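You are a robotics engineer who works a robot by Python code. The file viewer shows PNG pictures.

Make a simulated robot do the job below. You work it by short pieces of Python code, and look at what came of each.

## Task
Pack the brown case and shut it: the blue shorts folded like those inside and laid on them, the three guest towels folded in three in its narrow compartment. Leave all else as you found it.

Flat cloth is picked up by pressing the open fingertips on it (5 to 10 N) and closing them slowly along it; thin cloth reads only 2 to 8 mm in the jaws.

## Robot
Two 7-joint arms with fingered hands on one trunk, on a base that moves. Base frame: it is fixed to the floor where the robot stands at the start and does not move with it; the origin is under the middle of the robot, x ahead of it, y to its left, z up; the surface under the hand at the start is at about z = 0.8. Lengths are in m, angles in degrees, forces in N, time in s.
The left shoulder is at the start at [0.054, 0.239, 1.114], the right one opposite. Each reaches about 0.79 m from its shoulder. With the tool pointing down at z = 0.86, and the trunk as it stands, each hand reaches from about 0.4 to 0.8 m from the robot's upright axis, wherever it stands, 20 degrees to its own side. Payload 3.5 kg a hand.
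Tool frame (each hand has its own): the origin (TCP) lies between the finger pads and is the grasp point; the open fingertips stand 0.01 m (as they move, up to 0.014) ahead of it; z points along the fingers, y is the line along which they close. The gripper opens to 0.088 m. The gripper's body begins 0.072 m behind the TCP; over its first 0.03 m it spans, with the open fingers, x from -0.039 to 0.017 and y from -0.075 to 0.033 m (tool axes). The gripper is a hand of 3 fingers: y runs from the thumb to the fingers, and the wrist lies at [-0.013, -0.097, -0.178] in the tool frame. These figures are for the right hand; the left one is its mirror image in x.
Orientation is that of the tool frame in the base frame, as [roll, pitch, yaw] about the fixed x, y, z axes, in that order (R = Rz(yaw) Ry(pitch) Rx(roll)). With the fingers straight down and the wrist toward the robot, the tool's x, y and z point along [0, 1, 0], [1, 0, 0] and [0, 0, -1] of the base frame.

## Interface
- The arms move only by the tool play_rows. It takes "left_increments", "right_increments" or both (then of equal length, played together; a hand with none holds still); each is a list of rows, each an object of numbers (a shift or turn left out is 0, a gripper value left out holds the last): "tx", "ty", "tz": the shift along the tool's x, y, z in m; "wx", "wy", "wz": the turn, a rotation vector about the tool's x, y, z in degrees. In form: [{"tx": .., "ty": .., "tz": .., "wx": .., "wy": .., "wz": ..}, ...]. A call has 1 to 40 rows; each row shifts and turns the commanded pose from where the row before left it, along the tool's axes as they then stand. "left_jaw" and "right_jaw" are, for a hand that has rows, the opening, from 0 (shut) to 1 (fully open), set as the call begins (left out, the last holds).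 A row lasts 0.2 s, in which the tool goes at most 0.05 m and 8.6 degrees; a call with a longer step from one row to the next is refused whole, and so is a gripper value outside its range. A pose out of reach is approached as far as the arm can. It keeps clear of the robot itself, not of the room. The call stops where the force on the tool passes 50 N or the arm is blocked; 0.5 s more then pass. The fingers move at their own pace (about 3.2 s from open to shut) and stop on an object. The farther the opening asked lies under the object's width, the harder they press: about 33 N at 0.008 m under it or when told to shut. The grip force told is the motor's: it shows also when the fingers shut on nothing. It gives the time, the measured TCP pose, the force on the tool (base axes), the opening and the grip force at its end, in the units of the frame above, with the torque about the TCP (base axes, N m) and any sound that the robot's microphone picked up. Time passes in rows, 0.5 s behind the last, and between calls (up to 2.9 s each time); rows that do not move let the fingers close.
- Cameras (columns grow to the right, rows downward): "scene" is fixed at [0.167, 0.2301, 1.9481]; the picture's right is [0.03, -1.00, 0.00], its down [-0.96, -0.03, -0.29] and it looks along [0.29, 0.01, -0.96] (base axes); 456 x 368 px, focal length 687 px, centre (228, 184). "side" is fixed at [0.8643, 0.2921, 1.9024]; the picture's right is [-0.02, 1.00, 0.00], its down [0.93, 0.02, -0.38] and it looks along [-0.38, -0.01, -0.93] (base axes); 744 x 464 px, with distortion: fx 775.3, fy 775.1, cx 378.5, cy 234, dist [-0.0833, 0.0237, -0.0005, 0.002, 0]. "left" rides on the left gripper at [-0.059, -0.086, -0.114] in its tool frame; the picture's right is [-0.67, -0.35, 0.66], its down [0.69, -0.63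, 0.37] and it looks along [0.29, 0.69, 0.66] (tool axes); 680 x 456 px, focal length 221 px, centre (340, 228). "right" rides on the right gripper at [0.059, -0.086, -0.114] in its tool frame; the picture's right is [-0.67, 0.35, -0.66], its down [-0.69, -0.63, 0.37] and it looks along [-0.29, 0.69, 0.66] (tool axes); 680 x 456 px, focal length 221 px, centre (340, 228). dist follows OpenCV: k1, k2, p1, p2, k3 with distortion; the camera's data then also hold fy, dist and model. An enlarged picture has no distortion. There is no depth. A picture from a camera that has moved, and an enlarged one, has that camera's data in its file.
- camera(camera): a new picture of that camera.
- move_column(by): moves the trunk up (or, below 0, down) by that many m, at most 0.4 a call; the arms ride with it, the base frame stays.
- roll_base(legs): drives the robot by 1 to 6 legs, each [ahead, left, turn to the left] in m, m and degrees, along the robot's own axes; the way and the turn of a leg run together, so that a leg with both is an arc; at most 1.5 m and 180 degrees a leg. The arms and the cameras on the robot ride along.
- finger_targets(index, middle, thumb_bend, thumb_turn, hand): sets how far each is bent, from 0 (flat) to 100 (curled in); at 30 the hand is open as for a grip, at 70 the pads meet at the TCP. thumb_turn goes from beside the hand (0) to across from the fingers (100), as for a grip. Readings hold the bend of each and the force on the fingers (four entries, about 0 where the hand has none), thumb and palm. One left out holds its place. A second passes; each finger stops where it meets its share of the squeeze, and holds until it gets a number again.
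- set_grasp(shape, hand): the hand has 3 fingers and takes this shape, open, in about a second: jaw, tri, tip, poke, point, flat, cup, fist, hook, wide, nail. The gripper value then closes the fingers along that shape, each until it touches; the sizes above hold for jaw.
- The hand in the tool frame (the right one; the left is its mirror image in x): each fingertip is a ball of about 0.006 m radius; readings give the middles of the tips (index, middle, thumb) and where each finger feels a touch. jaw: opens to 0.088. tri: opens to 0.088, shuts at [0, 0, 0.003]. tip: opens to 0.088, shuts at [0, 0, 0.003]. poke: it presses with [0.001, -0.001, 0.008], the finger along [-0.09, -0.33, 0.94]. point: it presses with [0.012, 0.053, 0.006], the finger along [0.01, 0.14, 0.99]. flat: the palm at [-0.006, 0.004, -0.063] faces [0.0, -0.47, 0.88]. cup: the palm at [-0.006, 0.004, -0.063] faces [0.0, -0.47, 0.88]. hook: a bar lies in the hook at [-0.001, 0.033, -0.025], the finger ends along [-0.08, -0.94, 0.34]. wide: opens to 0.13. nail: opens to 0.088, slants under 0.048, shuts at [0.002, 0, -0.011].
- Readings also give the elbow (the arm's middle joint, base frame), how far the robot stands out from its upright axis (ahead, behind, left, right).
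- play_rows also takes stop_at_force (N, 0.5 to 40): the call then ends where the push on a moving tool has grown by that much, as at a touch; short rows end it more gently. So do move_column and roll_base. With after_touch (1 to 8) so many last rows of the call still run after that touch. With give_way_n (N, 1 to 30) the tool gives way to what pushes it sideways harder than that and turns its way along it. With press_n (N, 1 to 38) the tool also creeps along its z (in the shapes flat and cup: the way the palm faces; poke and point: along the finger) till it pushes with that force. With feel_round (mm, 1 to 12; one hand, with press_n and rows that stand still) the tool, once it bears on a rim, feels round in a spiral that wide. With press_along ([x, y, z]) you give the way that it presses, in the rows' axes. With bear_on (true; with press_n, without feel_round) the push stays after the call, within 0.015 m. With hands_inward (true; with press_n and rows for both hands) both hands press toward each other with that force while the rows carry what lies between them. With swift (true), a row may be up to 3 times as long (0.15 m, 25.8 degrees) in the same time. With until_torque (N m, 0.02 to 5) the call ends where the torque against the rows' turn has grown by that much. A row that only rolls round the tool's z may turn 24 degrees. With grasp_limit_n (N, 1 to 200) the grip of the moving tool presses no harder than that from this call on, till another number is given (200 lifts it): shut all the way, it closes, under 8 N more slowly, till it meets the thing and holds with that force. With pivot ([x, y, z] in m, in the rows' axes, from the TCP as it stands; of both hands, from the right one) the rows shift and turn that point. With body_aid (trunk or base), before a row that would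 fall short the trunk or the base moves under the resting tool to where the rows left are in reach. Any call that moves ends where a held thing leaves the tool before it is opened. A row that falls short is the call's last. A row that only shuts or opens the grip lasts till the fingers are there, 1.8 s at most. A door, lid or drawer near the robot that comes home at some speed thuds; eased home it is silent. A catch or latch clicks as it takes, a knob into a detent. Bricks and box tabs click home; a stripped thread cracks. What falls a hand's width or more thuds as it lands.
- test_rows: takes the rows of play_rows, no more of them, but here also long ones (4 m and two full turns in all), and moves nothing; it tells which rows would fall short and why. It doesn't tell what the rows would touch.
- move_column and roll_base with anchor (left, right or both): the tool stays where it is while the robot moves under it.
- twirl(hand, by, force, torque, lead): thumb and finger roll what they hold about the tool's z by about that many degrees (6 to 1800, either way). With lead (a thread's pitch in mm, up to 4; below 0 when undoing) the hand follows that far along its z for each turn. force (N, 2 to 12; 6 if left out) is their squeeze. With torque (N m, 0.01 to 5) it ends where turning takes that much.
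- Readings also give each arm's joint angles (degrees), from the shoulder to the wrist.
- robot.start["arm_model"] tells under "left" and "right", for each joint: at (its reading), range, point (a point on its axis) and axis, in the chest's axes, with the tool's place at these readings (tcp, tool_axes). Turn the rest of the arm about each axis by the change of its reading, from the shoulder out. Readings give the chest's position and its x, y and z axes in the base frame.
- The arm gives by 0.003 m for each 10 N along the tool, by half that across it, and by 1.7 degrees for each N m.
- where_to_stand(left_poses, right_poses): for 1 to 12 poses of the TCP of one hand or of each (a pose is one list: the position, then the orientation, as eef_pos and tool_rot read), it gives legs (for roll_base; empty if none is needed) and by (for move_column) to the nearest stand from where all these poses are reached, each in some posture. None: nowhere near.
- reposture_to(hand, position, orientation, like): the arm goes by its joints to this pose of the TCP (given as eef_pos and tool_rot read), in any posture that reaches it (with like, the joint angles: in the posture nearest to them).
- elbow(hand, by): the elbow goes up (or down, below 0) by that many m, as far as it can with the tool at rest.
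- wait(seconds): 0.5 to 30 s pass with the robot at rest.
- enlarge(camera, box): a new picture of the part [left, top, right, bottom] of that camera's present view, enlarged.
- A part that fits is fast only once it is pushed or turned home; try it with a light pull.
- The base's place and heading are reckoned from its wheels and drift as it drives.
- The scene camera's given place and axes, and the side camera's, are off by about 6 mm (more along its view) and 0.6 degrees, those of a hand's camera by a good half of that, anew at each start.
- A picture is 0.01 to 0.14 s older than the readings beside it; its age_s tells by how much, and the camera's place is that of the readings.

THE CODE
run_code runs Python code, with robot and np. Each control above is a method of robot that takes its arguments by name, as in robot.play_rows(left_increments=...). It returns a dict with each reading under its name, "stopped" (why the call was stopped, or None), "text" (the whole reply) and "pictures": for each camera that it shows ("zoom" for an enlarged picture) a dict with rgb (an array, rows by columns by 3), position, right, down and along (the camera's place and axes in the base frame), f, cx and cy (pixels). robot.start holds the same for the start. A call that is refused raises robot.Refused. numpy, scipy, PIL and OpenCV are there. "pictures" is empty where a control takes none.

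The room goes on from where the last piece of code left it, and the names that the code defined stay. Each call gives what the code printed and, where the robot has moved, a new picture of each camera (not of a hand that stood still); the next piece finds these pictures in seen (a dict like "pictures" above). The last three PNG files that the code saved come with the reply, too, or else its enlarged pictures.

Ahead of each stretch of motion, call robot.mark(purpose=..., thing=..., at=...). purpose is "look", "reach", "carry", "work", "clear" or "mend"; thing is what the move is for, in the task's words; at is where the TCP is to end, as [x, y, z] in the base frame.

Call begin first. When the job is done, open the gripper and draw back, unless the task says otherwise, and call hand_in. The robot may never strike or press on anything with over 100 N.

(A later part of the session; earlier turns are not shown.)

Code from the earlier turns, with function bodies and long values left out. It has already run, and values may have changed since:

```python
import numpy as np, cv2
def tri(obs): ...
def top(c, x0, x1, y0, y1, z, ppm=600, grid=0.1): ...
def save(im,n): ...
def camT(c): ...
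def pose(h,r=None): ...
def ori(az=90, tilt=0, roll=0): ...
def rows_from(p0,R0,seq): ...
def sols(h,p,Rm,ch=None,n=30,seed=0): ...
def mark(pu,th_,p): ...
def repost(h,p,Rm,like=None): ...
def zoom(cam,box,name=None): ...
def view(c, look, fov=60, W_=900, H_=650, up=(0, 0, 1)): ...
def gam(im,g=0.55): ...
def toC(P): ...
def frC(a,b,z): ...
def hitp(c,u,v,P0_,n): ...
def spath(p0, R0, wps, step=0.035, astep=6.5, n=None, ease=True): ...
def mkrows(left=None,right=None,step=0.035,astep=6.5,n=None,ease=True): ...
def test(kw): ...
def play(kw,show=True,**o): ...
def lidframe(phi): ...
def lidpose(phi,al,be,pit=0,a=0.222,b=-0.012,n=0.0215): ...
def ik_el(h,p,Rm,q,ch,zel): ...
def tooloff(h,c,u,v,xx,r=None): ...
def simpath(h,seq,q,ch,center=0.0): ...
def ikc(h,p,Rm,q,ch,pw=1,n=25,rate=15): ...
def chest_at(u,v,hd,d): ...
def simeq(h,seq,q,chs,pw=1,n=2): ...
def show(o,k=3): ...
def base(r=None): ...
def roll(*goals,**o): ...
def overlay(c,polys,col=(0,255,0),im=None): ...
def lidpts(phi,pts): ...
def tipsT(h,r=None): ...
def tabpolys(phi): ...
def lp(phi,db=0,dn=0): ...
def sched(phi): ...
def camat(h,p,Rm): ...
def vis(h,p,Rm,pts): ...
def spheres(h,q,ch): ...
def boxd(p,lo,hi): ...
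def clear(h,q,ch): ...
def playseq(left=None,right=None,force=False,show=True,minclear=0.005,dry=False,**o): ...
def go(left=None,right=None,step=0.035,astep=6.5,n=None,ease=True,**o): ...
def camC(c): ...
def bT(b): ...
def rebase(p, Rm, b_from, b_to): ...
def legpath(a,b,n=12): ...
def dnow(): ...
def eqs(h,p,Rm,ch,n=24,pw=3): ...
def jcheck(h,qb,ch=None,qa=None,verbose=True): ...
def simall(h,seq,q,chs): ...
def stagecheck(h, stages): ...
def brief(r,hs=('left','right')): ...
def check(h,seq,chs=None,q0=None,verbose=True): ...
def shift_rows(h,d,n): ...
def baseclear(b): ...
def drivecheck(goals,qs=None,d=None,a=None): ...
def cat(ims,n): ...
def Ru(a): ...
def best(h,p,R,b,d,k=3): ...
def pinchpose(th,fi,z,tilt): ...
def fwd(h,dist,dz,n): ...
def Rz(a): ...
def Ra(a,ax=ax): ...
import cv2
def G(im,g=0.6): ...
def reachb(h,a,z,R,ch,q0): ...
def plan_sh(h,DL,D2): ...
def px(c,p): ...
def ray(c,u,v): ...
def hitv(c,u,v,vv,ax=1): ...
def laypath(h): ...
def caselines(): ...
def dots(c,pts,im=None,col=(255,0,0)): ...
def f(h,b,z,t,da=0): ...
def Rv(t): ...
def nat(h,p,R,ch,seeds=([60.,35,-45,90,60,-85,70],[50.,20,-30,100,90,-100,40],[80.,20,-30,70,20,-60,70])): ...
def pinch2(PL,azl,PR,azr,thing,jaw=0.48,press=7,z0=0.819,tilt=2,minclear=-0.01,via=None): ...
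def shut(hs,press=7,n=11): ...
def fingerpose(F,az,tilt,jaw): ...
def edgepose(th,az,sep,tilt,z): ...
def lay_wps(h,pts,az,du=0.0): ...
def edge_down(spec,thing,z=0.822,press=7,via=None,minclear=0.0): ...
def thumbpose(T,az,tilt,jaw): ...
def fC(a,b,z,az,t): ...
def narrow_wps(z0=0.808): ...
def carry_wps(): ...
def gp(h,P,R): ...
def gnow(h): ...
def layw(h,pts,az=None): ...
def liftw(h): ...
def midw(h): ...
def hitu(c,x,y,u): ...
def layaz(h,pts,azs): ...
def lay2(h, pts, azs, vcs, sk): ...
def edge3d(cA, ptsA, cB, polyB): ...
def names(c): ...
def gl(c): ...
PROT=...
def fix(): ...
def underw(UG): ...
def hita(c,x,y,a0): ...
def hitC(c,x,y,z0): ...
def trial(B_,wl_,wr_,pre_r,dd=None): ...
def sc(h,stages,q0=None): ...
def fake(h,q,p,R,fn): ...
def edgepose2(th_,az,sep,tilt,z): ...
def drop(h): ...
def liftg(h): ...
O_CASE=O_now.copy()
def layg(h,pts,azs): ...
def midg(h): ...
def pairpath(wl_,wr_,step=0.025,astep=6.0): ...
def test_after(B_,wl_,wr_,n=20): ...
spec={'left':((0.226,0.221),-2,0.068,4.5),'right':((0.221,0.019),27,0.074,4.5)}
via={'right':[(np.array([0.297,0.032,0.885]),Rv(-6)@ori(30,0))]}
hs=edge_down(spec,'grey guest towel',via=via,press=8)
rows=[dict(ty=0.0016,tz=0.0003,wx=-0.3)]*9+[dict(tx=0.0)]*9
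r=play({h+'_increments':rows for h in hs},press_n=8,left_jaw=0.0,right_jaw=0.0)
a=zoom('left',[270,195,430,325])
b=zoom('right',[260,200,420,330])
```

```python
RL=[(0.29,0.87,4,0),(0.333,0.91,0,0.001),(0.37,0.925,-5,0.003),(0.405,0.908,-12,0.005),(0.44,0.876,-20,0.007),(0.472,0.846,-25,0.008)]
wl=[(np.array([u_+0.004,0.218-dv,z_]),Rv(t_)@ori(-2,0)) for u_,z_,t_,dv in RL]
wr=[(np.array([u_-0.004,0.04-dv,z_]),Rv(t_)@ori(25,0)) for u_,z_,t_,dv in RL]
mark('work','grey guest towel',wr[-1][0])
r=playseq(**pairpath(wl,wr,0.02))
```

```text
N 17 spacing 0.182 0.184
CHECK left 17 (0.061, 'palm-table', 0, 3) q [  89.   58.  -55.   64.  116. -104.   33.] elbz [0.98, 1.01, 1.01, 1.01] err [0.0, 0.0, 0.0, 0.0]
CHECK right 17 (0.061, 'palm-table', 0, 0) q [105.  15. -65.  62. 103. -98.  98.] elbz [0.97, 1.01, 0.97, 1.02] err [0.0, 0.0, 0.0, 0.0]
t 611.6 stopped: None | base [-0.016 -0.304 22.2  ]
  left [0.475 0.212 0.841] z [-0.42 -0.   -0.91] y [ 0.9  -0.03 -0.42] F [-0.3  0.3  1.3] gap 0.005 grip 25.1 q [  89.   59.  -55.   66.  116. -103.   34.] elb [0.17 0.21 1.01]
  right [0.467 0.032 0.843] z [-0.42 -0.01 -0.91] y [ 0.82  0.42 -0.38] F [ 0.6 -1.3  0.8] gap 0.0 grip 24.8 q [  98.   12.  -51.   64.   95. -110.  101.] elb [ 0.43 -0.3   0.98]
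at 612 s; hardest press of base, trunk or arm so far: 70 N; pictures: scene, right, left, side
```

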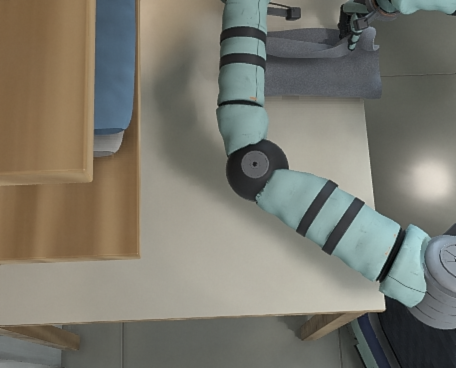

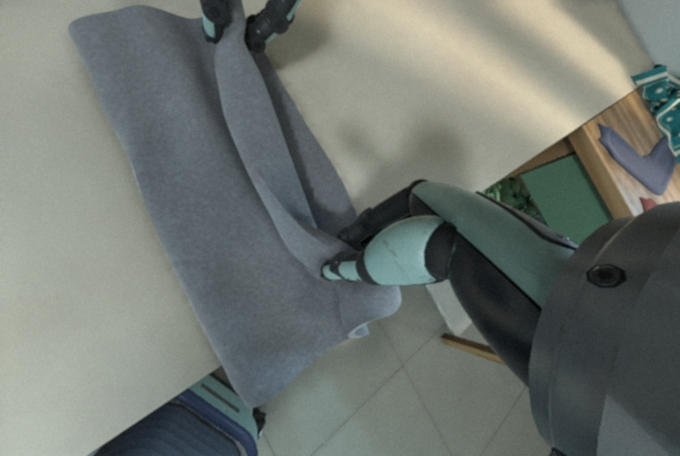

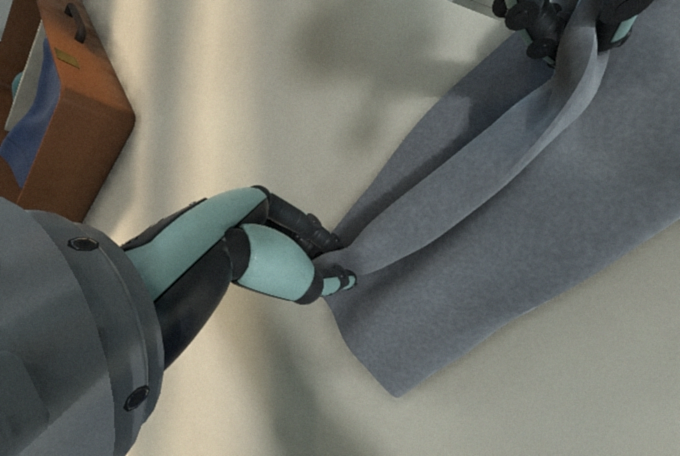

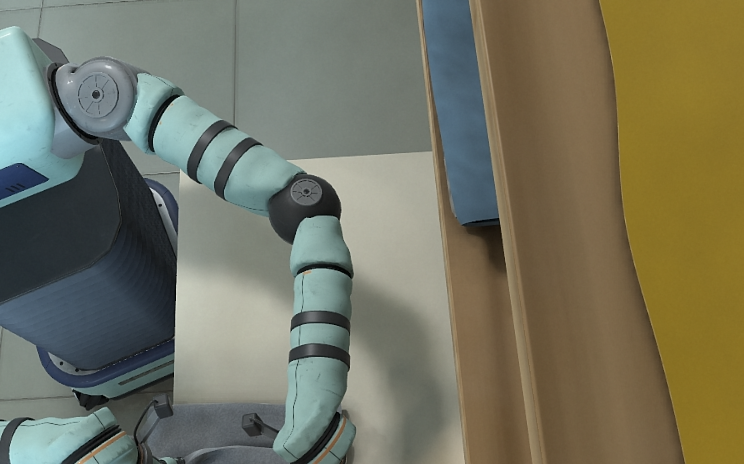

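```python
cs=camT(seen['scene']);cd=camT(seen['side']);cr=camT(seen['right']);cl=camT(seen['left'])
z=zoom('scene',[300,5,410,110])
a=top(cs,0.32,0.6,-0.1,0.32,0.815,1100,0.05);b=top(cl,0.32,0.6,-0.1,0.32,0.805,1100,0.05)
cat([G(a,0.7),G(b,0.7),G(z['rgb'],0.6)],'both.png')
print('apex far',tri([(cr,70,24),(cl,397,399)]),'apex near',tri([(cr,250,413),(cs,381,98)]))
z=zoom('right',[300,250,430,370]);save(G(z['rgb'],0.6),'a.png')
```

```text
apex far (array([0.393, 0.248, 0.828]), array([0.001, 0.001])) apex near (array([ 0.381, -0.028,  0.799]), array([0.003, 0.003]))
at 612 s; hardest press of base, trunk or arm so far: 70 N; pictures: both.png, a.png
```

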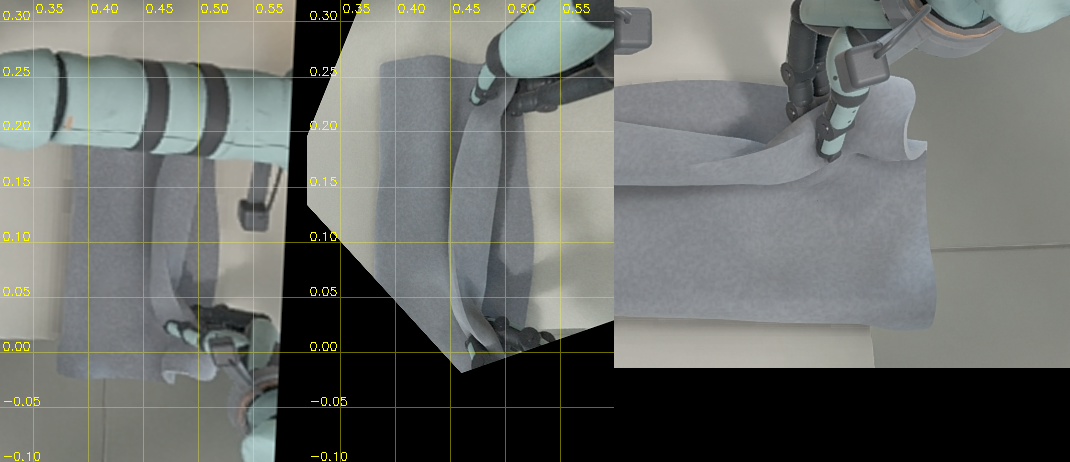

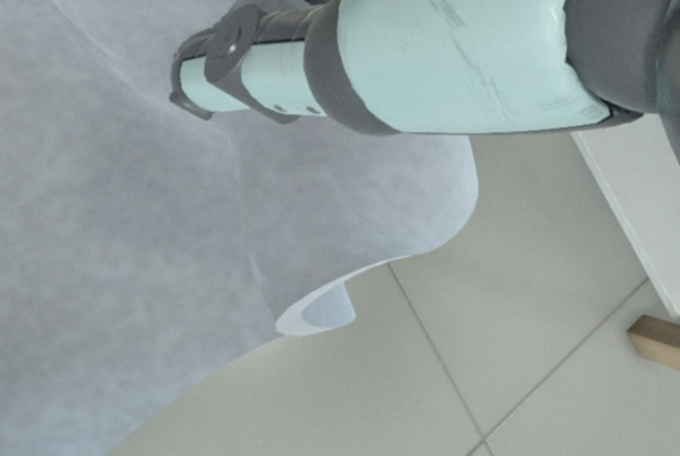

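```python
wl=[(np.array([0.484,0.211,0.831]),Rv(-29)@ori(-2,0))];wr=[(np.array([0.478,0.031,0.831]),Rv(-29)@ori(23,0))]
mark('work','grey guest towel',wr[-1][0])
r=go(left=wl,right=wr,step=0.008)
mark('clear','grey guest towel',wr[-1][0]+[0.03,0,0.07])
r=play({h+'_increments':[dict(tx=0.0)]*4 for h in('left','right')},left_jaw=0.34,right_jaw=0.34)
pl,Rl=pose('left');pr,Rr=pose('right')
r=go(left=[(pl+[0.022,0,0.013],Rl),(pl+[0.025,0,0.075],Rv(-14)@ori(-2,0))],right=[(pr+[0.022,0,0.013],Rr),(pr+[0.025,-0.005,0.075],Rv(-14)@ori(30,4))],step=0.018)
```

```text
CHECK left 3 (0.069, 'palm-table', 2, 3) q [  90.   53.  -56.   56.  116. -107.   32.] elbz [0.97, 1.0, 1.01, 1.01] err [0.0, 0.0, 0.0, 0.0]
CHECK right 3 (0.066, 'palm-table', 2, 0) q [  99.   10.  -51.   56.   97. -106.   97.] elbz [0.95, 0.99, 0.97, 0.98] err [0.0, 0.0, 0.0, 0.0]
t 612.6 stopped: None | base [-0.016 -0.304 22.2  ]
  left [0.483 0.211 0.831] z [-0.49  0.   -0.87] y [ 0.87 -0.04 -0.49] F [ 1.2 -0.2  0.8] gap 0.005 grip 25.0 q [  91.   54.  -57.   57.  117. -107.   32.] elb [0.2  0.2  1.01]
  right [0.478 0.032 0.832] z [-0.49  0.01 -0.87] y [ 0.8   0.4  -0.45] F [ 1.1 -2.3  2.3] gap 0.0 grip 25.3 q [  98.   10.  -49.   57.   96. -108.   97.] elb [ 0.43 -0.3   0.98]
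t 614.2 stopped: None | base [-0.016 -0.304 22.2  ]
  left [0.484 0.211 0.831] z [-0.49  0.   -0.87] y [ 0.87 -0.04 -0.49] F [1.2 0.4 0.9] gap 0.0311 grip 0.3 q [  91.   54.  -57.   57.  117. -107.   32.] elb [0.2  0.19 1.01]
  right [0.478 0.031 0.831] z [-0.49  0.   -0.87] y [ 0.8   0.4  -0.45] F [ 0.6 -2.4  0.1] gap 0.0313 grip 0.1 q [  98.   10.  -49.   57.   96. -108.   97.] elb [ 0.43 -0.3   0.98]
CHECK left 6 (0.073, 'palm-table', 0, 0) q [  92.   59.  -48.   65.  112. -100.   31.] elbz [0.99, 1.01, 1.03, 1.03] err [0.0, 0.0, 0.0, 0.0]
CHECK right 6 (0.071, 'palm-table', 0, 3) q [ 104.   17.  -54.   70.   89. -106.   97.] elbz [0.97, 1.04, 1.01, 1.01] err [0.0, 0.0, 0.0, 0.0]
t 615.9 stopped: None | base [-0.016 -0.304 22.2  ]
  left [0.509 0.211 0.907] z [-0.24  0.   -0.97] y [ 0.97 -0.04 -0.24] F [ 1.1 -0.4  1. ] gap 0.0311 grip 0.0 q [ 93.  60. -51.  66. 113. -99.  31.] elb [0.18 0.21 1.03]
  right [0.503 0.027 0.906] z [-0.18  0.04 -0.98] y [ 0.86  0.5  -0.14] F [ 0.2 -1.  -0.7] gap 0.0313 grip 0.0 q [ 102.   17.  -51.   71.   88. -109.   97.] elb [ 0.44 -0.32  1.01]
at 616 s; hardest press of base, trunk or arm so far: 70 N; pictures: scene, right, left, side
```

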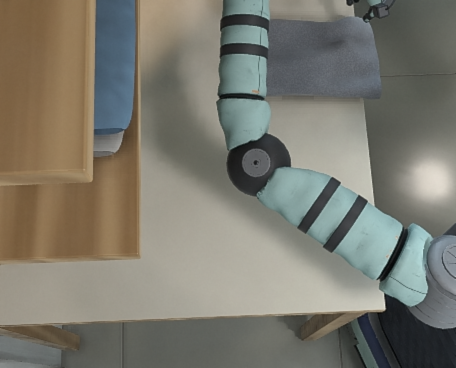

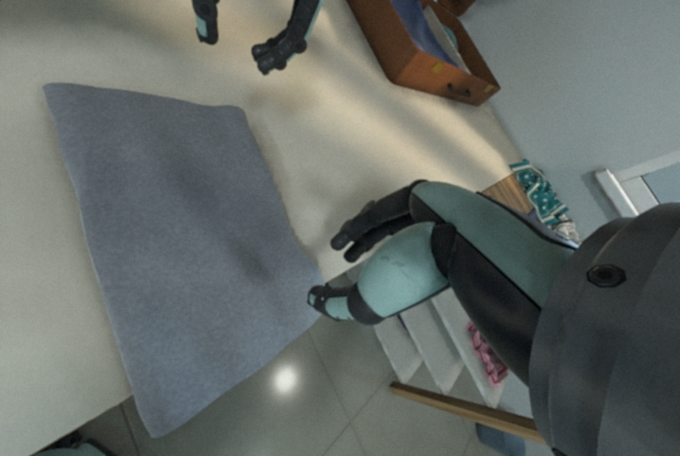

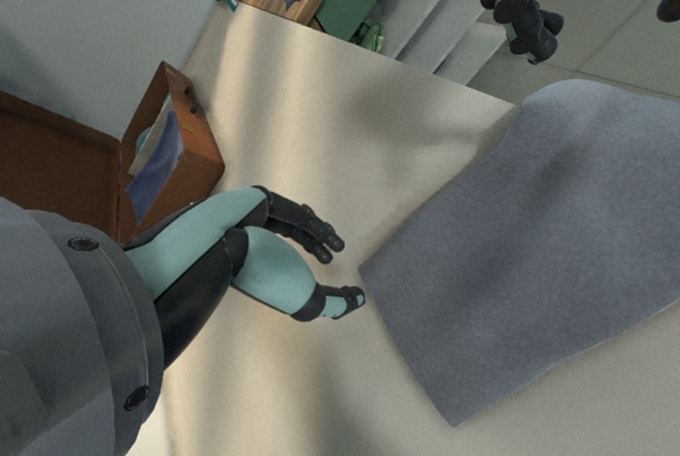

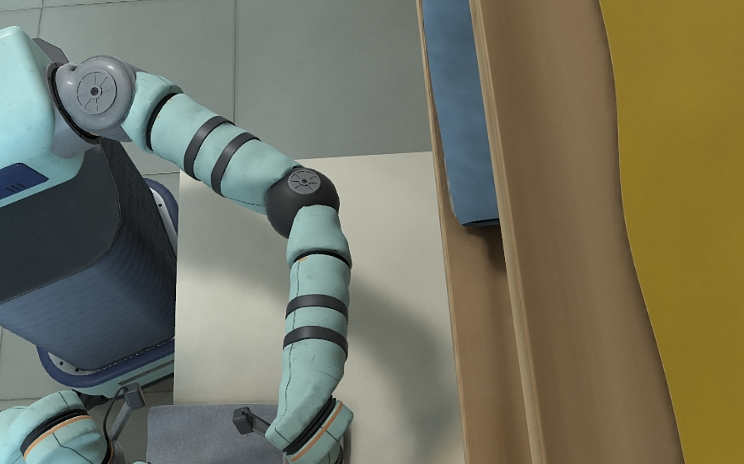

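```python
cs=camT(seen['scene']);cd=camT(seen['side']);cr=camT(seen['right']);cl=camT(seen['left'])
a=top(cs,0.32,0.6,-0.1,0.32,0.815,1100,0.05);b=top(cl,0.32,0.6,-0.1,0.32,0.815,1100,0.05);c=top(cr,0.32,0.6,-0.1,0.32,0.815,1100,0.05)
cat([G(a,0.7),G(b,0.7),G(c,0.7)],'both.png')
print('apex far',tri([(cr,44,86),(cl,454,426)]),'crease far',tri([(cr,243,108),(cl,359,270)]),'apex near',tri([(cr,154,437),(cs,381,98)]))
UG=0.456
pre,arc=underw(UG)
wl=[(np.array([0.475,0.205,0.99]),ori(-8,5)),(np.array([0.39,0.16,1.08]),ori(-15,25))]
mark('reach','grey guest towel',pre[-1][0])
r=go(left=wl,right=pre,right_jaw=1.0,left_jaw=0.34)
z=zoom('right',[205,180,385,350]);save(G(z['rgb'],0.6),'a.png')
```

```text
apex far (array([0.39 , 0.25 , 0.822]), array([0.002, 0.002])) crease far (array([0.533, 0.233, 0.831]), array([0.001, 0.001])) apex near (array([ 0.382, -0.025,  0.795]), array([0.001, 0.001]))
CHECK left 18 (0.114, 'wrist-shelf', 15, 0) q [ 60.  94.  -9. 109. 123. -64.  19.] elbz [1.04, 1.03, 1.08, 1.06] err [0.0, 0.0, 0.0, 0.0]
CHECK right 18 (0.123, 'palm-table', 17, 3) q [ 38.  29. -38.  94. -14.  34.  35.] elbz [0.78, 0.78, 0.76, 0.76] err [0.0, 0.0, 0.0, 0.0]
t 620.9 stopped: None | base [-0.016 -0.304 22.2  ]
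  left [0.391 0.16  1.079] z [ 0.41 -0.11 -0.91] y [ 0.88 -0.22  0.42] F [-0.4  0.  -0.5] gap 0.0311 grip 0.0 q [ 66.  99. -19. 109. 126. -58.  16.] elb [-0.03  0.25  1.09]
  right [ 0.456 -0.079  0.796] z [ 0.04  0.97 -0.25] y [0.01 0.25 0.97] F [ 1.8 -2.7  2. ] gap 0.0821 grip 0.1 q [ 38.  31. -40.  95.  -9.  33.  32.] elb [ 0.34 -0.54  0.77]
at 621 s; hardest press of base, trunk or arm so far: 70 N; pictures: scene, right, left, side, both.png, a.png
```

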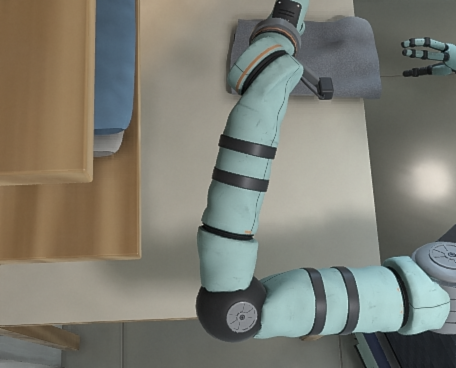

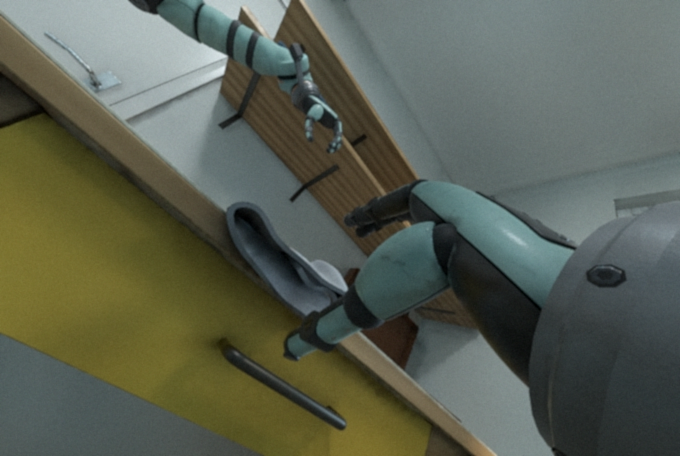

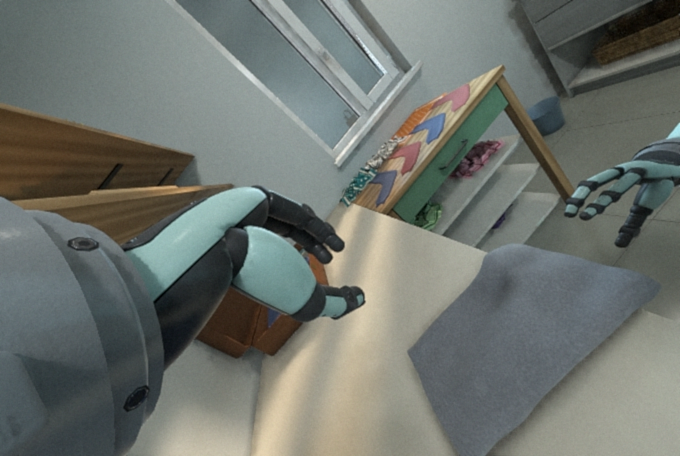

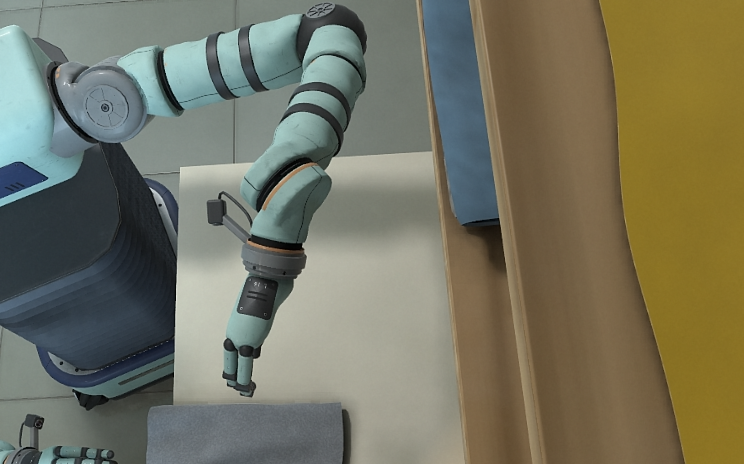

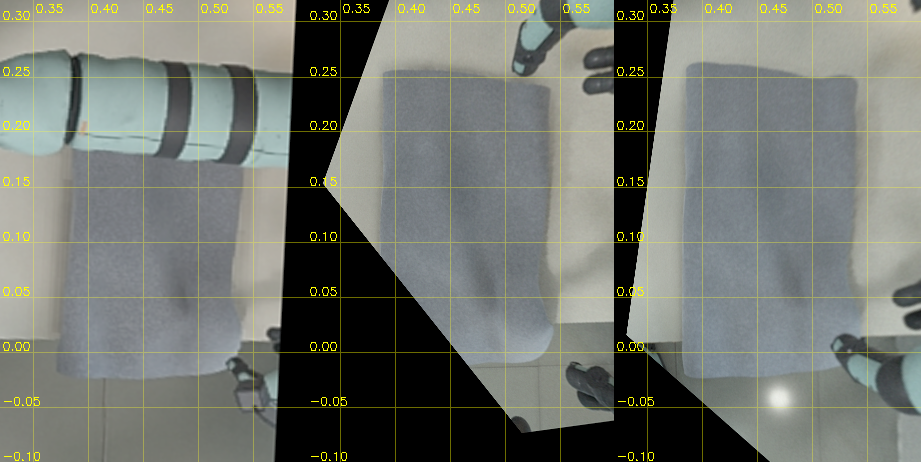

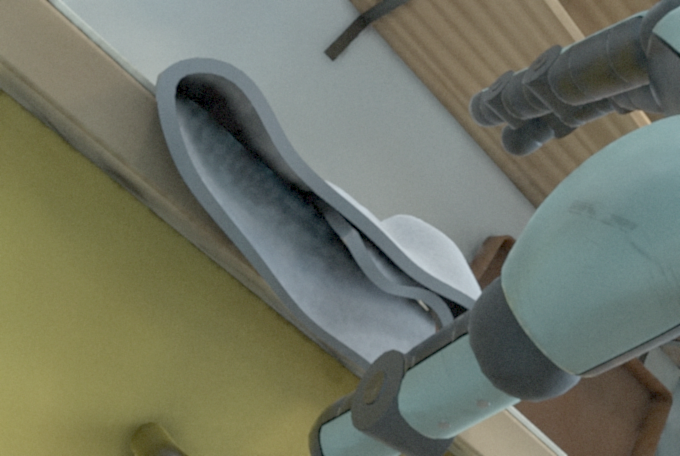

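```python
cr=camT(seen['right'])
z=zoom('right',[230,205,350,315]);im=G(z['rgb'],0.42);save(cv2.resize(im,None,fx=1.5,fy=1.5),'a.png')
for vv in(-0.02,0.0):
    print(vv,[np.round(hitv(cr,x,y,vv),3).tolist() for x,y in [(226,210),(243,253),(275,292),(303,316),(288,252),(305,285),(335,297)]])
```

```text
-0.02 [[0.38, -0.02, 0.795], [0.413, -0.02, 0.778], [0.453, -0.02, 0.771], [0.487, -0.02, 0.77], [0.44, -0.02, 0.803], [0.472, -0.02, 0.791], [0.505, -0.02, 0.802]]
0.0 [[0.379, 0.0, 0.8], [0.415, 0.0, 0.782], [0.46, 0.0, 0.774], [0.497, 0.0, 0.773], [0.445, 0.0, 0.81], [0.48, -0.0, 0.797], [0.517, 0.0, 0.808]]
at 621 s; hardest press of base, trunk or arm so far: 70 N; pictures: a.png
```

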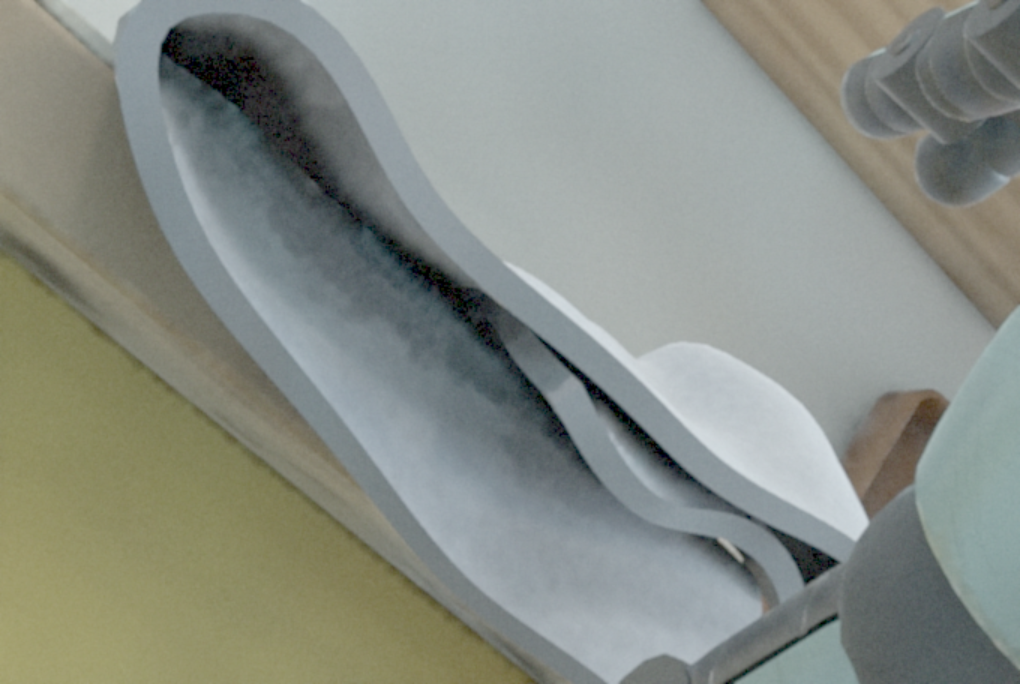

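```python
UG=0.462
arc=[thumbpose((UG,v_,z_),88,82,1) for v_,z_ in [(-0.04,0.749),(-0.003,0.752),(-0.003,0.764)]]
mark('reach','grey guest towel',(UG,0.01,0.822))
r=go(right=arc,step=0.018)
w2=[thumbpose((UG,-0.006,0.779),88,80,0.8),thumbpose((UG,-0.008,0.798),88,75,0.45)]
r=go(right=w2,n=9,ease=False,right_jaw=0.45,stop_at_force=15)
print(np.round(tipsT('right'),3))
z=zoom('right',[235,170,435,340]);save(G(z['rgb'],0.55),'a.png')
```

```text
CHECK right 7 (0.042, 'palm-table', 5, 3) q [ 48.  17. -40.  78. -10.  40.  25.] elbz [0.78, 0.77, 0.77, 0.77] err [0.0, 0.0, 0.0, 0.0]
t 622.7 stopped: None | base [-0.016 -0.304 22.2  ]
  right [0.462 0.003 0.814] z [ 0.03  0.99 -0.14] y [0.01 0.14 0.99] F [ 2.7 -1.6 -0.9] gap 0.0821 grip 0.1 q [ 48.  17. -40.  79. -11.  39.  26.] elb [ 0.35 -0.45  0.77]
CHECK right 9 (0.043, 'palm-table', 0, 0) q [ 49.  23. -43.  86.  -6.  26.  33.] elbz [0.79, 0.78, 0.78, 0.78] err [0.0, 0.0, 0.0, 0.0]
t 625.6 stopped: None | base [-0.016 -0.304 22.2  ]
  right [ 0.462 -0.004  0.824] z [ 0.04  0.97 -0.25] y [0.01 0.25 0.97] F [ 1.  -1.7  0.9] gap 0.0401 grip 0.0 q [ 48.  22. -42.  87.  -8.  26.  34.] elb [ 0.37 -0.47  0.78]
[[ 0.457  0.007  0.848]
 [ 0.471  0.006  0.848]
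 [ 0.462 -0.008  0.797]]
at 626 s; hardest press of base, trunk or arm so far: 70 N; pictures: scene, right, side, a.png
```

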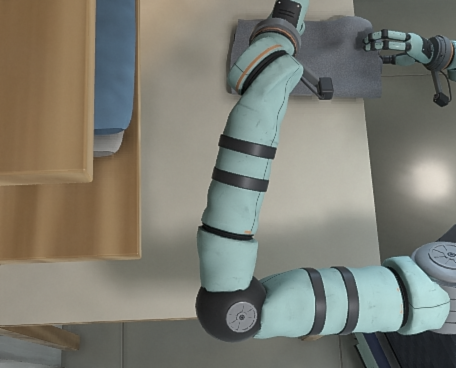

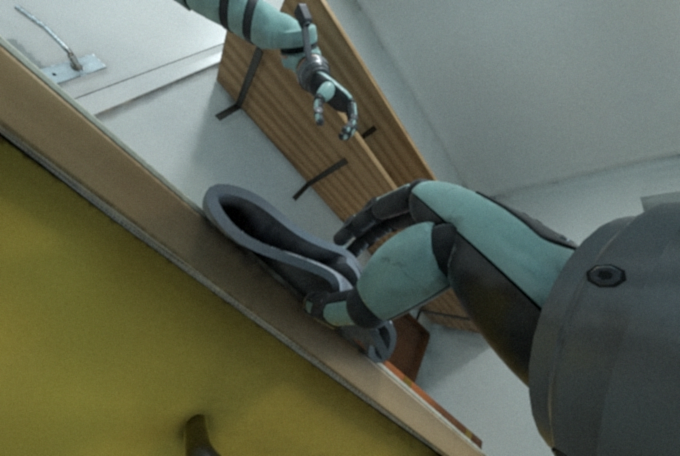

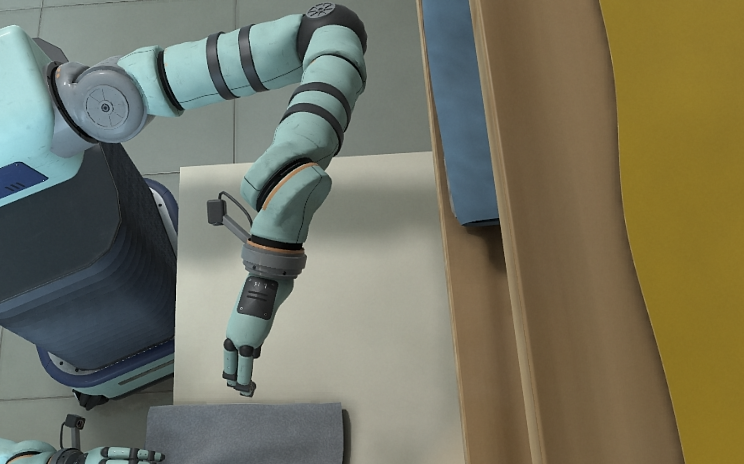

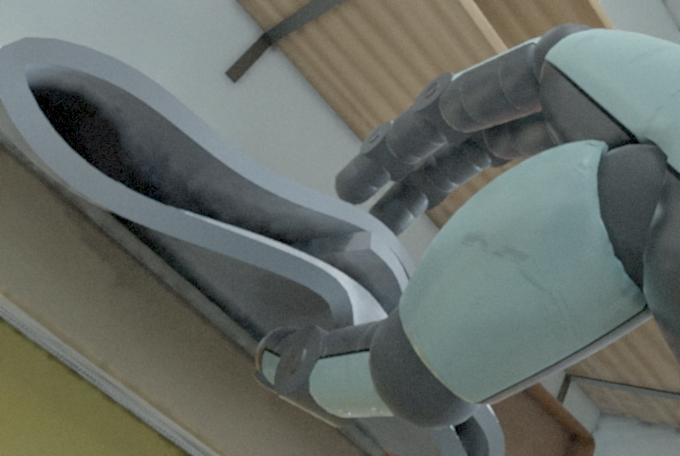

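```python
mark('reach','grey guest towel',(UG,0.013,0.824))
sq=spath(*pose('right'),[(np.array([UG+0.001,0.0,0.828]),ori(88,72)),(np.array([UG+0.003,0.014,0.825]),ori(88,68))],n=6,ease=False)
rows=rows_from(*pose('right'),sq)+[dict(tx=0.0)]*5
r=play({'right_increments':rows},right_jaw=0.0,stop_at_force=15)
print(np.round(tipsT('right'),3),r['right_finger forces'])
z=zoom('right',[235,170,435,380]);save(G(z['rgb'],0.55),'a.png')
```

```text
t 628.3 stopped: None | base [-0.016 -0.304 22.2  ]
  right [0.465 0.013 0.825] z [ 0.03  0.93 -0.38] y [0.02 0.38 0.93] F [ 1.3 -3.7  3.6] gap 0.0 grip 25.0 q [ 54.  25. -46.  89.  -4.  15.  41.] elb [ 0.39 -0.47  0.8 ]
[[0.46  0.019 0.829]
 [0.477 0.017 0.827]
 [0.465 0.013 0.814]] [0.0, 0.1, 0.0, 0.0, 0.0, 0.1]
at 628 s; hardest press of base, trunk or arm so far: 70 N; pictures: scene, right, side, a.png
```

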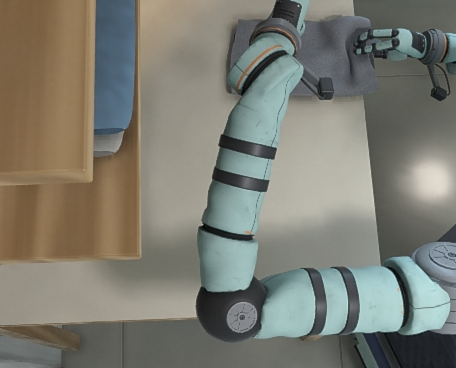

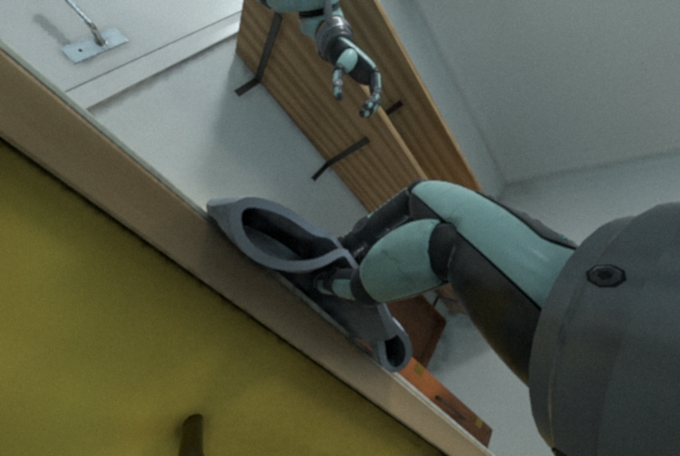

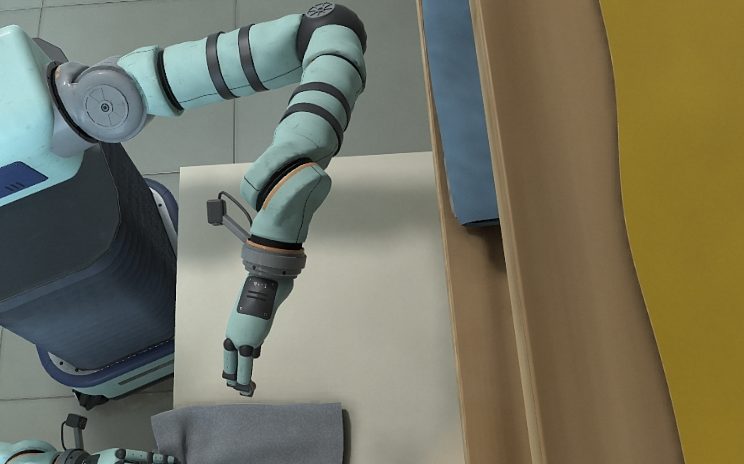

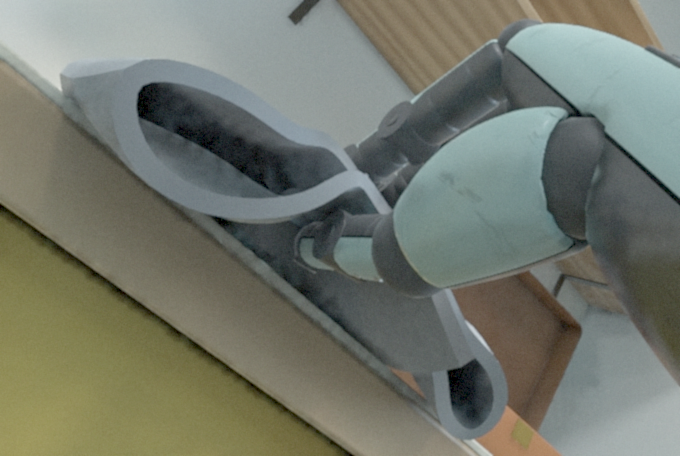

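```python
cw=carry_wps();print([w[0] for w in cw], pose('left')[0])
mark('carry','grey guest towel',cw[-1][0])
r=go(right=cw,step=0.03)
O=O_CASE.copy();PROT['O']=O.copy()
BC3=(0.772,-0.227,104)
print(base());drivecheck([BC3]);print(rebase(*pose('right'),BC3,base())[0])
z=zoom('right',[0,170,440,456]);save(G(z['rgb'],0.6),'a.png')
```

```text
[array([0.465, 0.009, 0.855]), array([0.47 , 0.023, 0.965]), array([ 0.495, -0.007,  1.095]), array([ 0.632, -0.3  ,  1.17 ])] [0.391 0.16  1.079]
CHECK right 24 (0.049, 'palm-table', 0, 3) q [ 66.  78. -10. 124.  47. -63.  75.] elbz [0.96, 0.97, 1.04, 1.01] err [0.0, 0.0, 0.0, 0.0]
t 634.1 stopped: None | base [-0.016 -0.304 22.2  ]
  right [ 0.633 -0.299  1.17 ] z [ 0.74  0.49 -0.47] y [0.39 0.26 0.88] F [ 1.8 -0.5  2.6] gap 0.0 grip 25.3 q [ 70.  87. -19. 124.  44. -57.  83.] elb [ 0.41 -0.68  1.05]
(np.float64(-0.008022993622209809), np.float64(-0.32428084671136076), np.float64(22.2))
DRIVE {'left': (0.13, 'wrist-shelf', array([ 0.03, -0.35, 26.29])), 'right': (0.098, 'palm-shelf', array([  0.77,  -0.23, 104.  ]))} column 0.022 legs 0.043
[0.859 0.416 1.17 ]
at 634 s; hardest press of base, trunk or arm so far: 70 N; pictures: scene, right, side, a.png
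```

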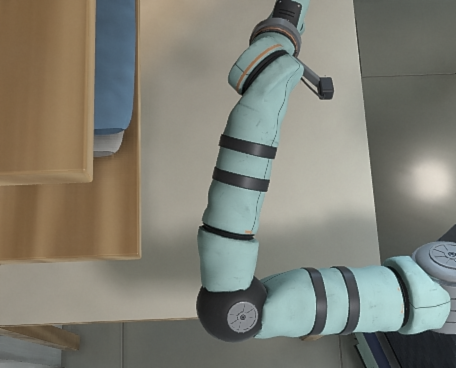

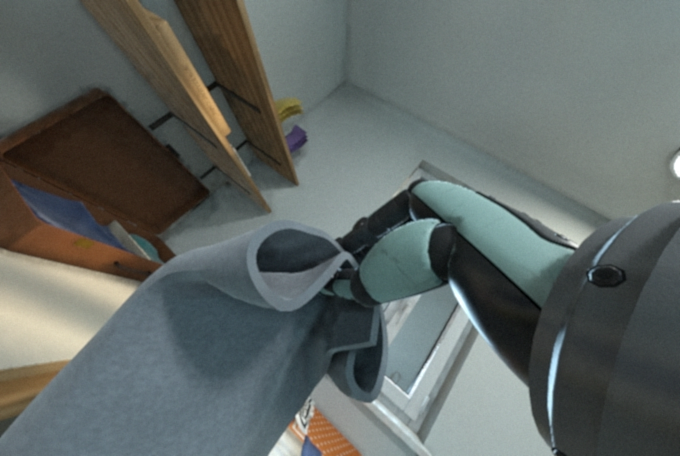

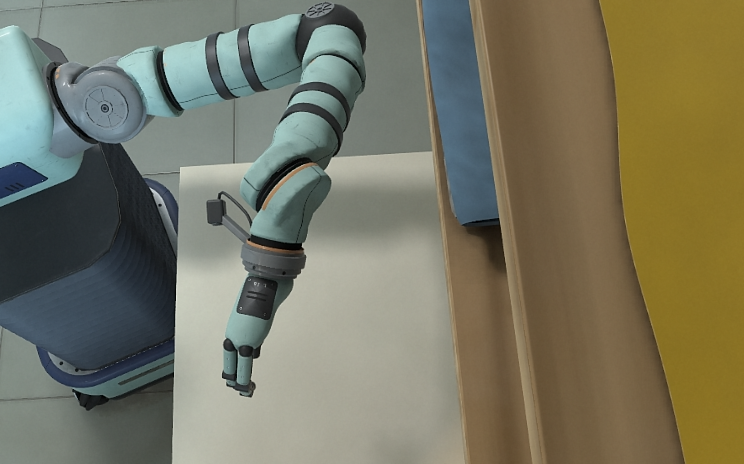

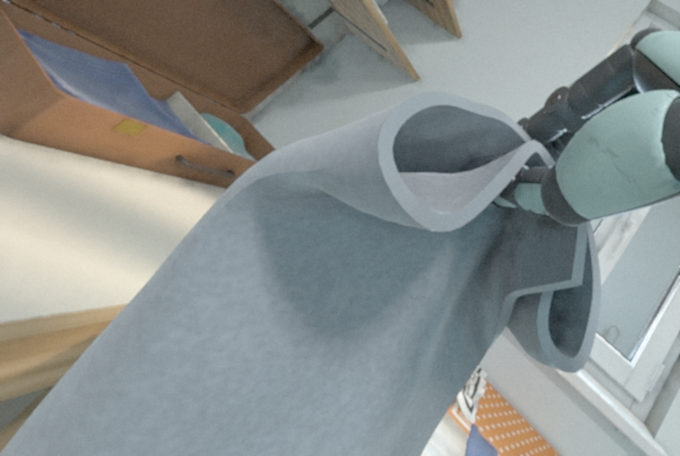

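```python
mark('carry','grey guest towel',(0.859,0.416,1.17))
r=roll(BC3)
z=zoom('left',[360,0,680,200]);save(G(dots(z,caselines()),0.7),'a.png')
```

```text
t 639.4 stopped: None | base [  0.756  -0.23  104.9  ]
  left [0.356 0.239 1.08 ] z [ 0.16  0.39 -0.91] y [0.34 0.84 0.42] F [-1.4  1.9  1.8] gap 0.0311 grip 0.1 q [ 66.  99. -19. 109. 126. -58.  16.] elb [ 0.21 -0.16  1.09]
  right [0.842 0.417 1.17 ] z [-0.38  0.8  -0.47] y [-0.2   0.42  0.88] F [0.5 0.8 2.8] gap 0.0 grip 24.7 q [ 70.  86. -19. 124.  44. -58.  83.] elb [1.19 0.14 1.05]
  > cut short: leg 1
at 639 s; hardest press of base, trunk or arm so far: 70 N; pictures: scene, right, left, side, a.png
```

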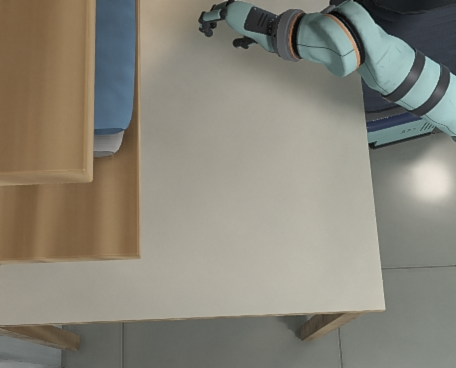

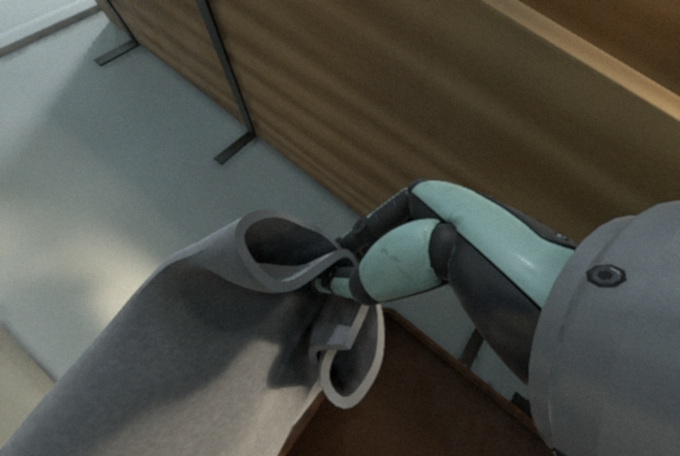

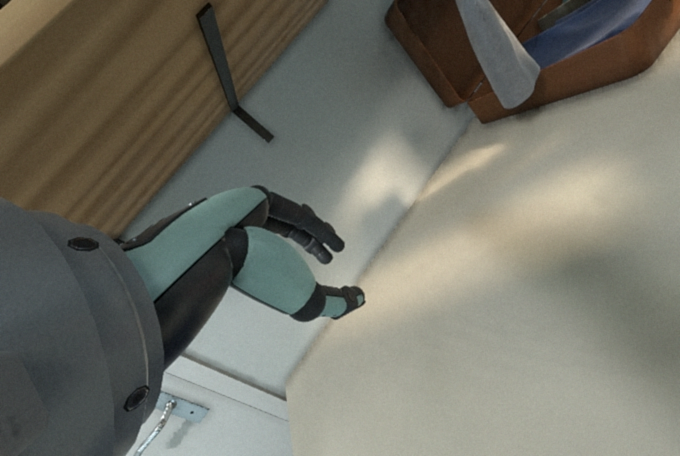

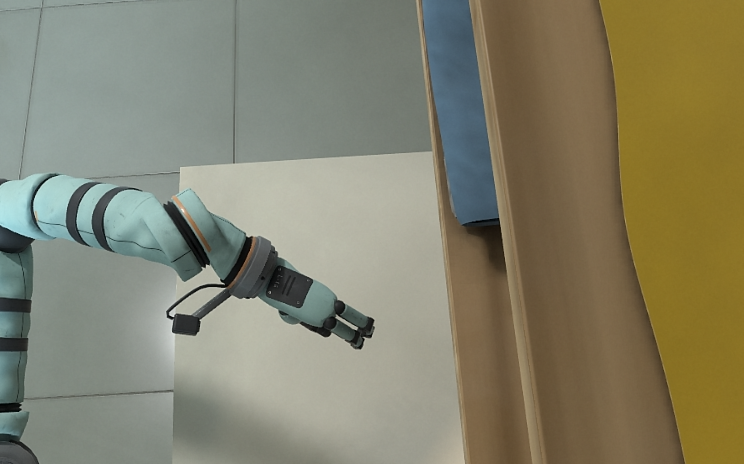

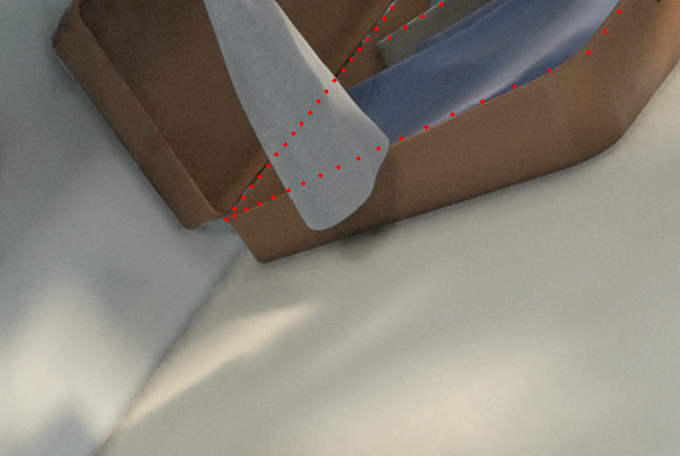

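```python
SW=[fC(0.15,0.11,1.19,98,62),fC(0.39,0.16,1.185,83,63)]
pts=[frC(a_,b_,z_) for a_ in (0.31,0.49) for b_ in (0.02,0.17,0.33) for z_ in (0.85,0.95)]
for P_,az_,t_ in [((0.70,0.2,1.08),35,25),((0.86,0.24,1.14),40,22),((0.90,0.24,1.14),45,18),((0.88,0.22,1.15),50,20),((0.9,0.2,1.15),55,15)]:
    print(P_,az_,t_,vis('left',P_,ori(az_,t_),pts),camat('left',np.array(P_),ori(az_,t_))['position']);sc('left',[('rows',[(np.array(P_),ori(az_,t_))])])
IN=[fC(0.39,0.215,1.165,81,64),fC(0.389,0.255,1.14,78,66),fC(0.388,0.278,1.128,76,67),fC(0.388,0.278,1.108,76,67)]
print(robot.test_rows(right_increments=rows_from(*pose('right'),spath(*pose('right'),SW+IN)))['text'][:300])
```

```text
(0.7, 0.2, 1.08) 35 25 1.0 [0.63  0.079 1.147]
[12] CHECK left 12 (0.166, 'elbow-table', 5, 1) q [103.  52. -42. 121. 102. -69.  50.] elbz [1.08, 1.07, 1.08, 1.07] err [0.0, 0.0, 0.0, 0.0]
      [[104.0, 53.0, -42.0, 122.0, 102.0, -68.0, 50.0], [103.0, 52.0, -41.0, 121.0, 102.0, -70.0, 50.0], [104.0, 53.0, -42.0, 122.0, 102.0, -68.0, 49.0], [103.0, 52.0, -42.0, 121.0, 102.0, -69.0, 50.0]]
(0.86, 0.24, 1.14) 40 22 1.0 [0.804 0.116 1.213]
[17] CHECK left 17 (0.117, 'palm-shelf', 16, 0) q [126.  23. -49.  90.  97. -78.  60.] elbz [1.13, 1.13, 1.15, 1.14] err [0.0, 0.0, 0.0, 0.0]
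      [[124.0, 21.0, -47.0, 90.0, 96.0, -81.0, 60.0], [123.0, 21.0, -46.0, 90.0, 95.0, -82.0, 60.0], [127.0, 24.0, -51.0, 90.0, 97.0, -76.0, 60.0], [126.0, 23.0, -49.0, 90.0, 97.0, -78.0, 60.0]]
(0.9, 0.24, 1.14) 45 18 1.0 [0.859 0.115 1.222]
[18] CHECK left 18 (0.115, 'palm-shelf', 17, 3) q [132.  15. -51.  80.  97. -83.  65.] elbz [1.14, 1.15, 1.17, 1.16] err [0.0, 0.0, 0.0, 0.0]
      [[129.0, 12.0, -46.0, 80.0, 95.0, -89.0, 66.0], [130.0, 13.0, -47.0, 80.0, 96.0, -87.0, 66.0], [133.0, 16.0, -53.0, 80.0, 99.0, -81.0, 65.0], [132.0, 15.0, -51.0, 80.0, 97.0, -83.0, 65.0]]
(0.88, 0.22, 1.15) 50 20 1.0 [0.848 0.09  1.227]
[18] CHECK left 18 (0.127, 'palm-shelf', 17, 3) q [134.  20. -52.  89.  97. -86.  77.] elbz [1.17, 1.16, 1.18, 1.18] err [0.0, 0.0, 0.0, 0.0]
      [[132.0, 18.0, -50.0, 89.0, 96.0, -90.0, 78.0], [131.0, 18.0, -49.0, 89.0, 96.0, -90.0, 78.0], [135.0, 21.0, -54.0, 89.0, 98.0, -84.0, 77.0], [134.0, 20.0, -52.0, 89.0, 97.0, -86.0, 77.0]]
(0.9, 0.2, 1.15) 55 15 1.0 [0.884 0.074 1.238]
[19] CHECK left 19 (0.138, 'palm-shelf', 18, 0) q [140.  16. -54.  83. 104. -93.  84.] elbz [1.19, 1.19, 1.21, 1.2] err [0.0, 0.0, 0.0, 0.0]
      [[139.0, 15.0, -52.0, 83.0, 103.0, -96.0, 85.0], [138.0, 14.0, -51.0, 83.0, 102.0, -97.0, 85.0], [142.0, 17.0, -57.0, 83.0, 104.0, -91.0, 84.0], [140.0, 16.0, -54.0, 83.0, 104.0, -93.0, 84.0]]
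every row is in reach
right fingertips at the last pose, as now bent (base frame): [[1.617, 0.688, 1.111], [1.632, 0.685, 1.11], [1.621, 0.681, 1.096]]
at 643 s; hardest press of base, trunk or arm so far: 70 N; pictures: scene, side
```

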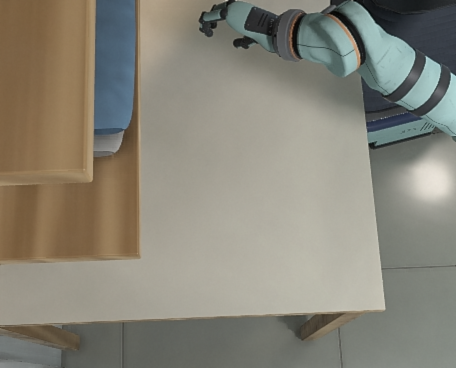

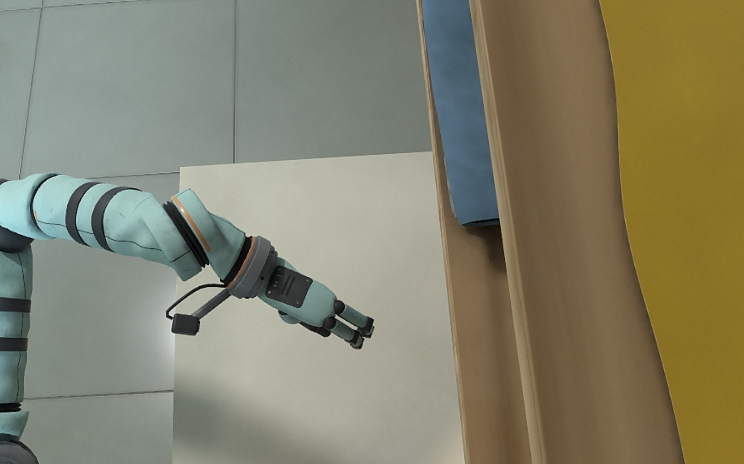

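```python
wl=[(np.array([0.84,0.24,1.13]),ori(40,22))]
mark('carry','grey guest towel',SW[-1][0])
r=go(left=wl,right=SW,step=0.032)
cl0=camT(robot.camera(camera='left')['pictures']['left'])
q=np.array([px(cl0,frC(a_,b_,z_)) for a_ in (0.28,0.51) for b_ in (0,0.35) for z_ in (0.82,1.0)]+[px(cl0,pose('right')[0])]);BOX=[q[:,0].min()-5,q[:,1].min()-8,q[:,0].max()+5,q[:,1].max()+5];print(BOX)
z=zoom('left',BOX);save(G(dots(z,caselines()),0.6),'a.png')
```

```text
CHECK left 20 (0.125, 'palm-shelf', 19, 3) q [123.  28. -49.  96.  97. -78.  61.] elbz [1.13, 1.12, 1.14, 1.13] err [0.0, 0.0, 0.0, 0.0]
CHECK right 20 (0.079, 'elbow-table', 13, 1) q [ 25.  87.  44.  58.  98. -38. -17.] elbz [0.99, 0.99, 1.03, 1.02] err [0.0, 0.0, 0.0, 0.0]
t 648.2 stopped: None | base [  0.756  -0.23  104.9  ]
  left [0.84  0.239 1.129] z [ 0.28  0.24 -0.93] y [0.71 0.6  0.37] F [ 0.5  0.5 -1.9] gap 0.0311 grip 0.1 q [125.  29. -52.  96.  98. -76.  61.] elb [0.45 0.11 1.15]
  right [1.371 0.475 1.185] z [ 0.11  0.88 -0.45] y [0.05 0.45 0.89] F [-0.1  1.6  1.7] gap 0.0 grip 24.7 q [ 19.  90.  45.  58. 101. -34. -18.] elb [1.24 0.06 1.03]
[np.float64(340.64817599798886), np.float64(69.88929831232014), np.float64(496.0300306983604), np.float64(223.9718069886053)]
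at 648 s; hardest press of base, trunk or arm so far: 70 N; pictures: scene, right, left, side, a.png
```

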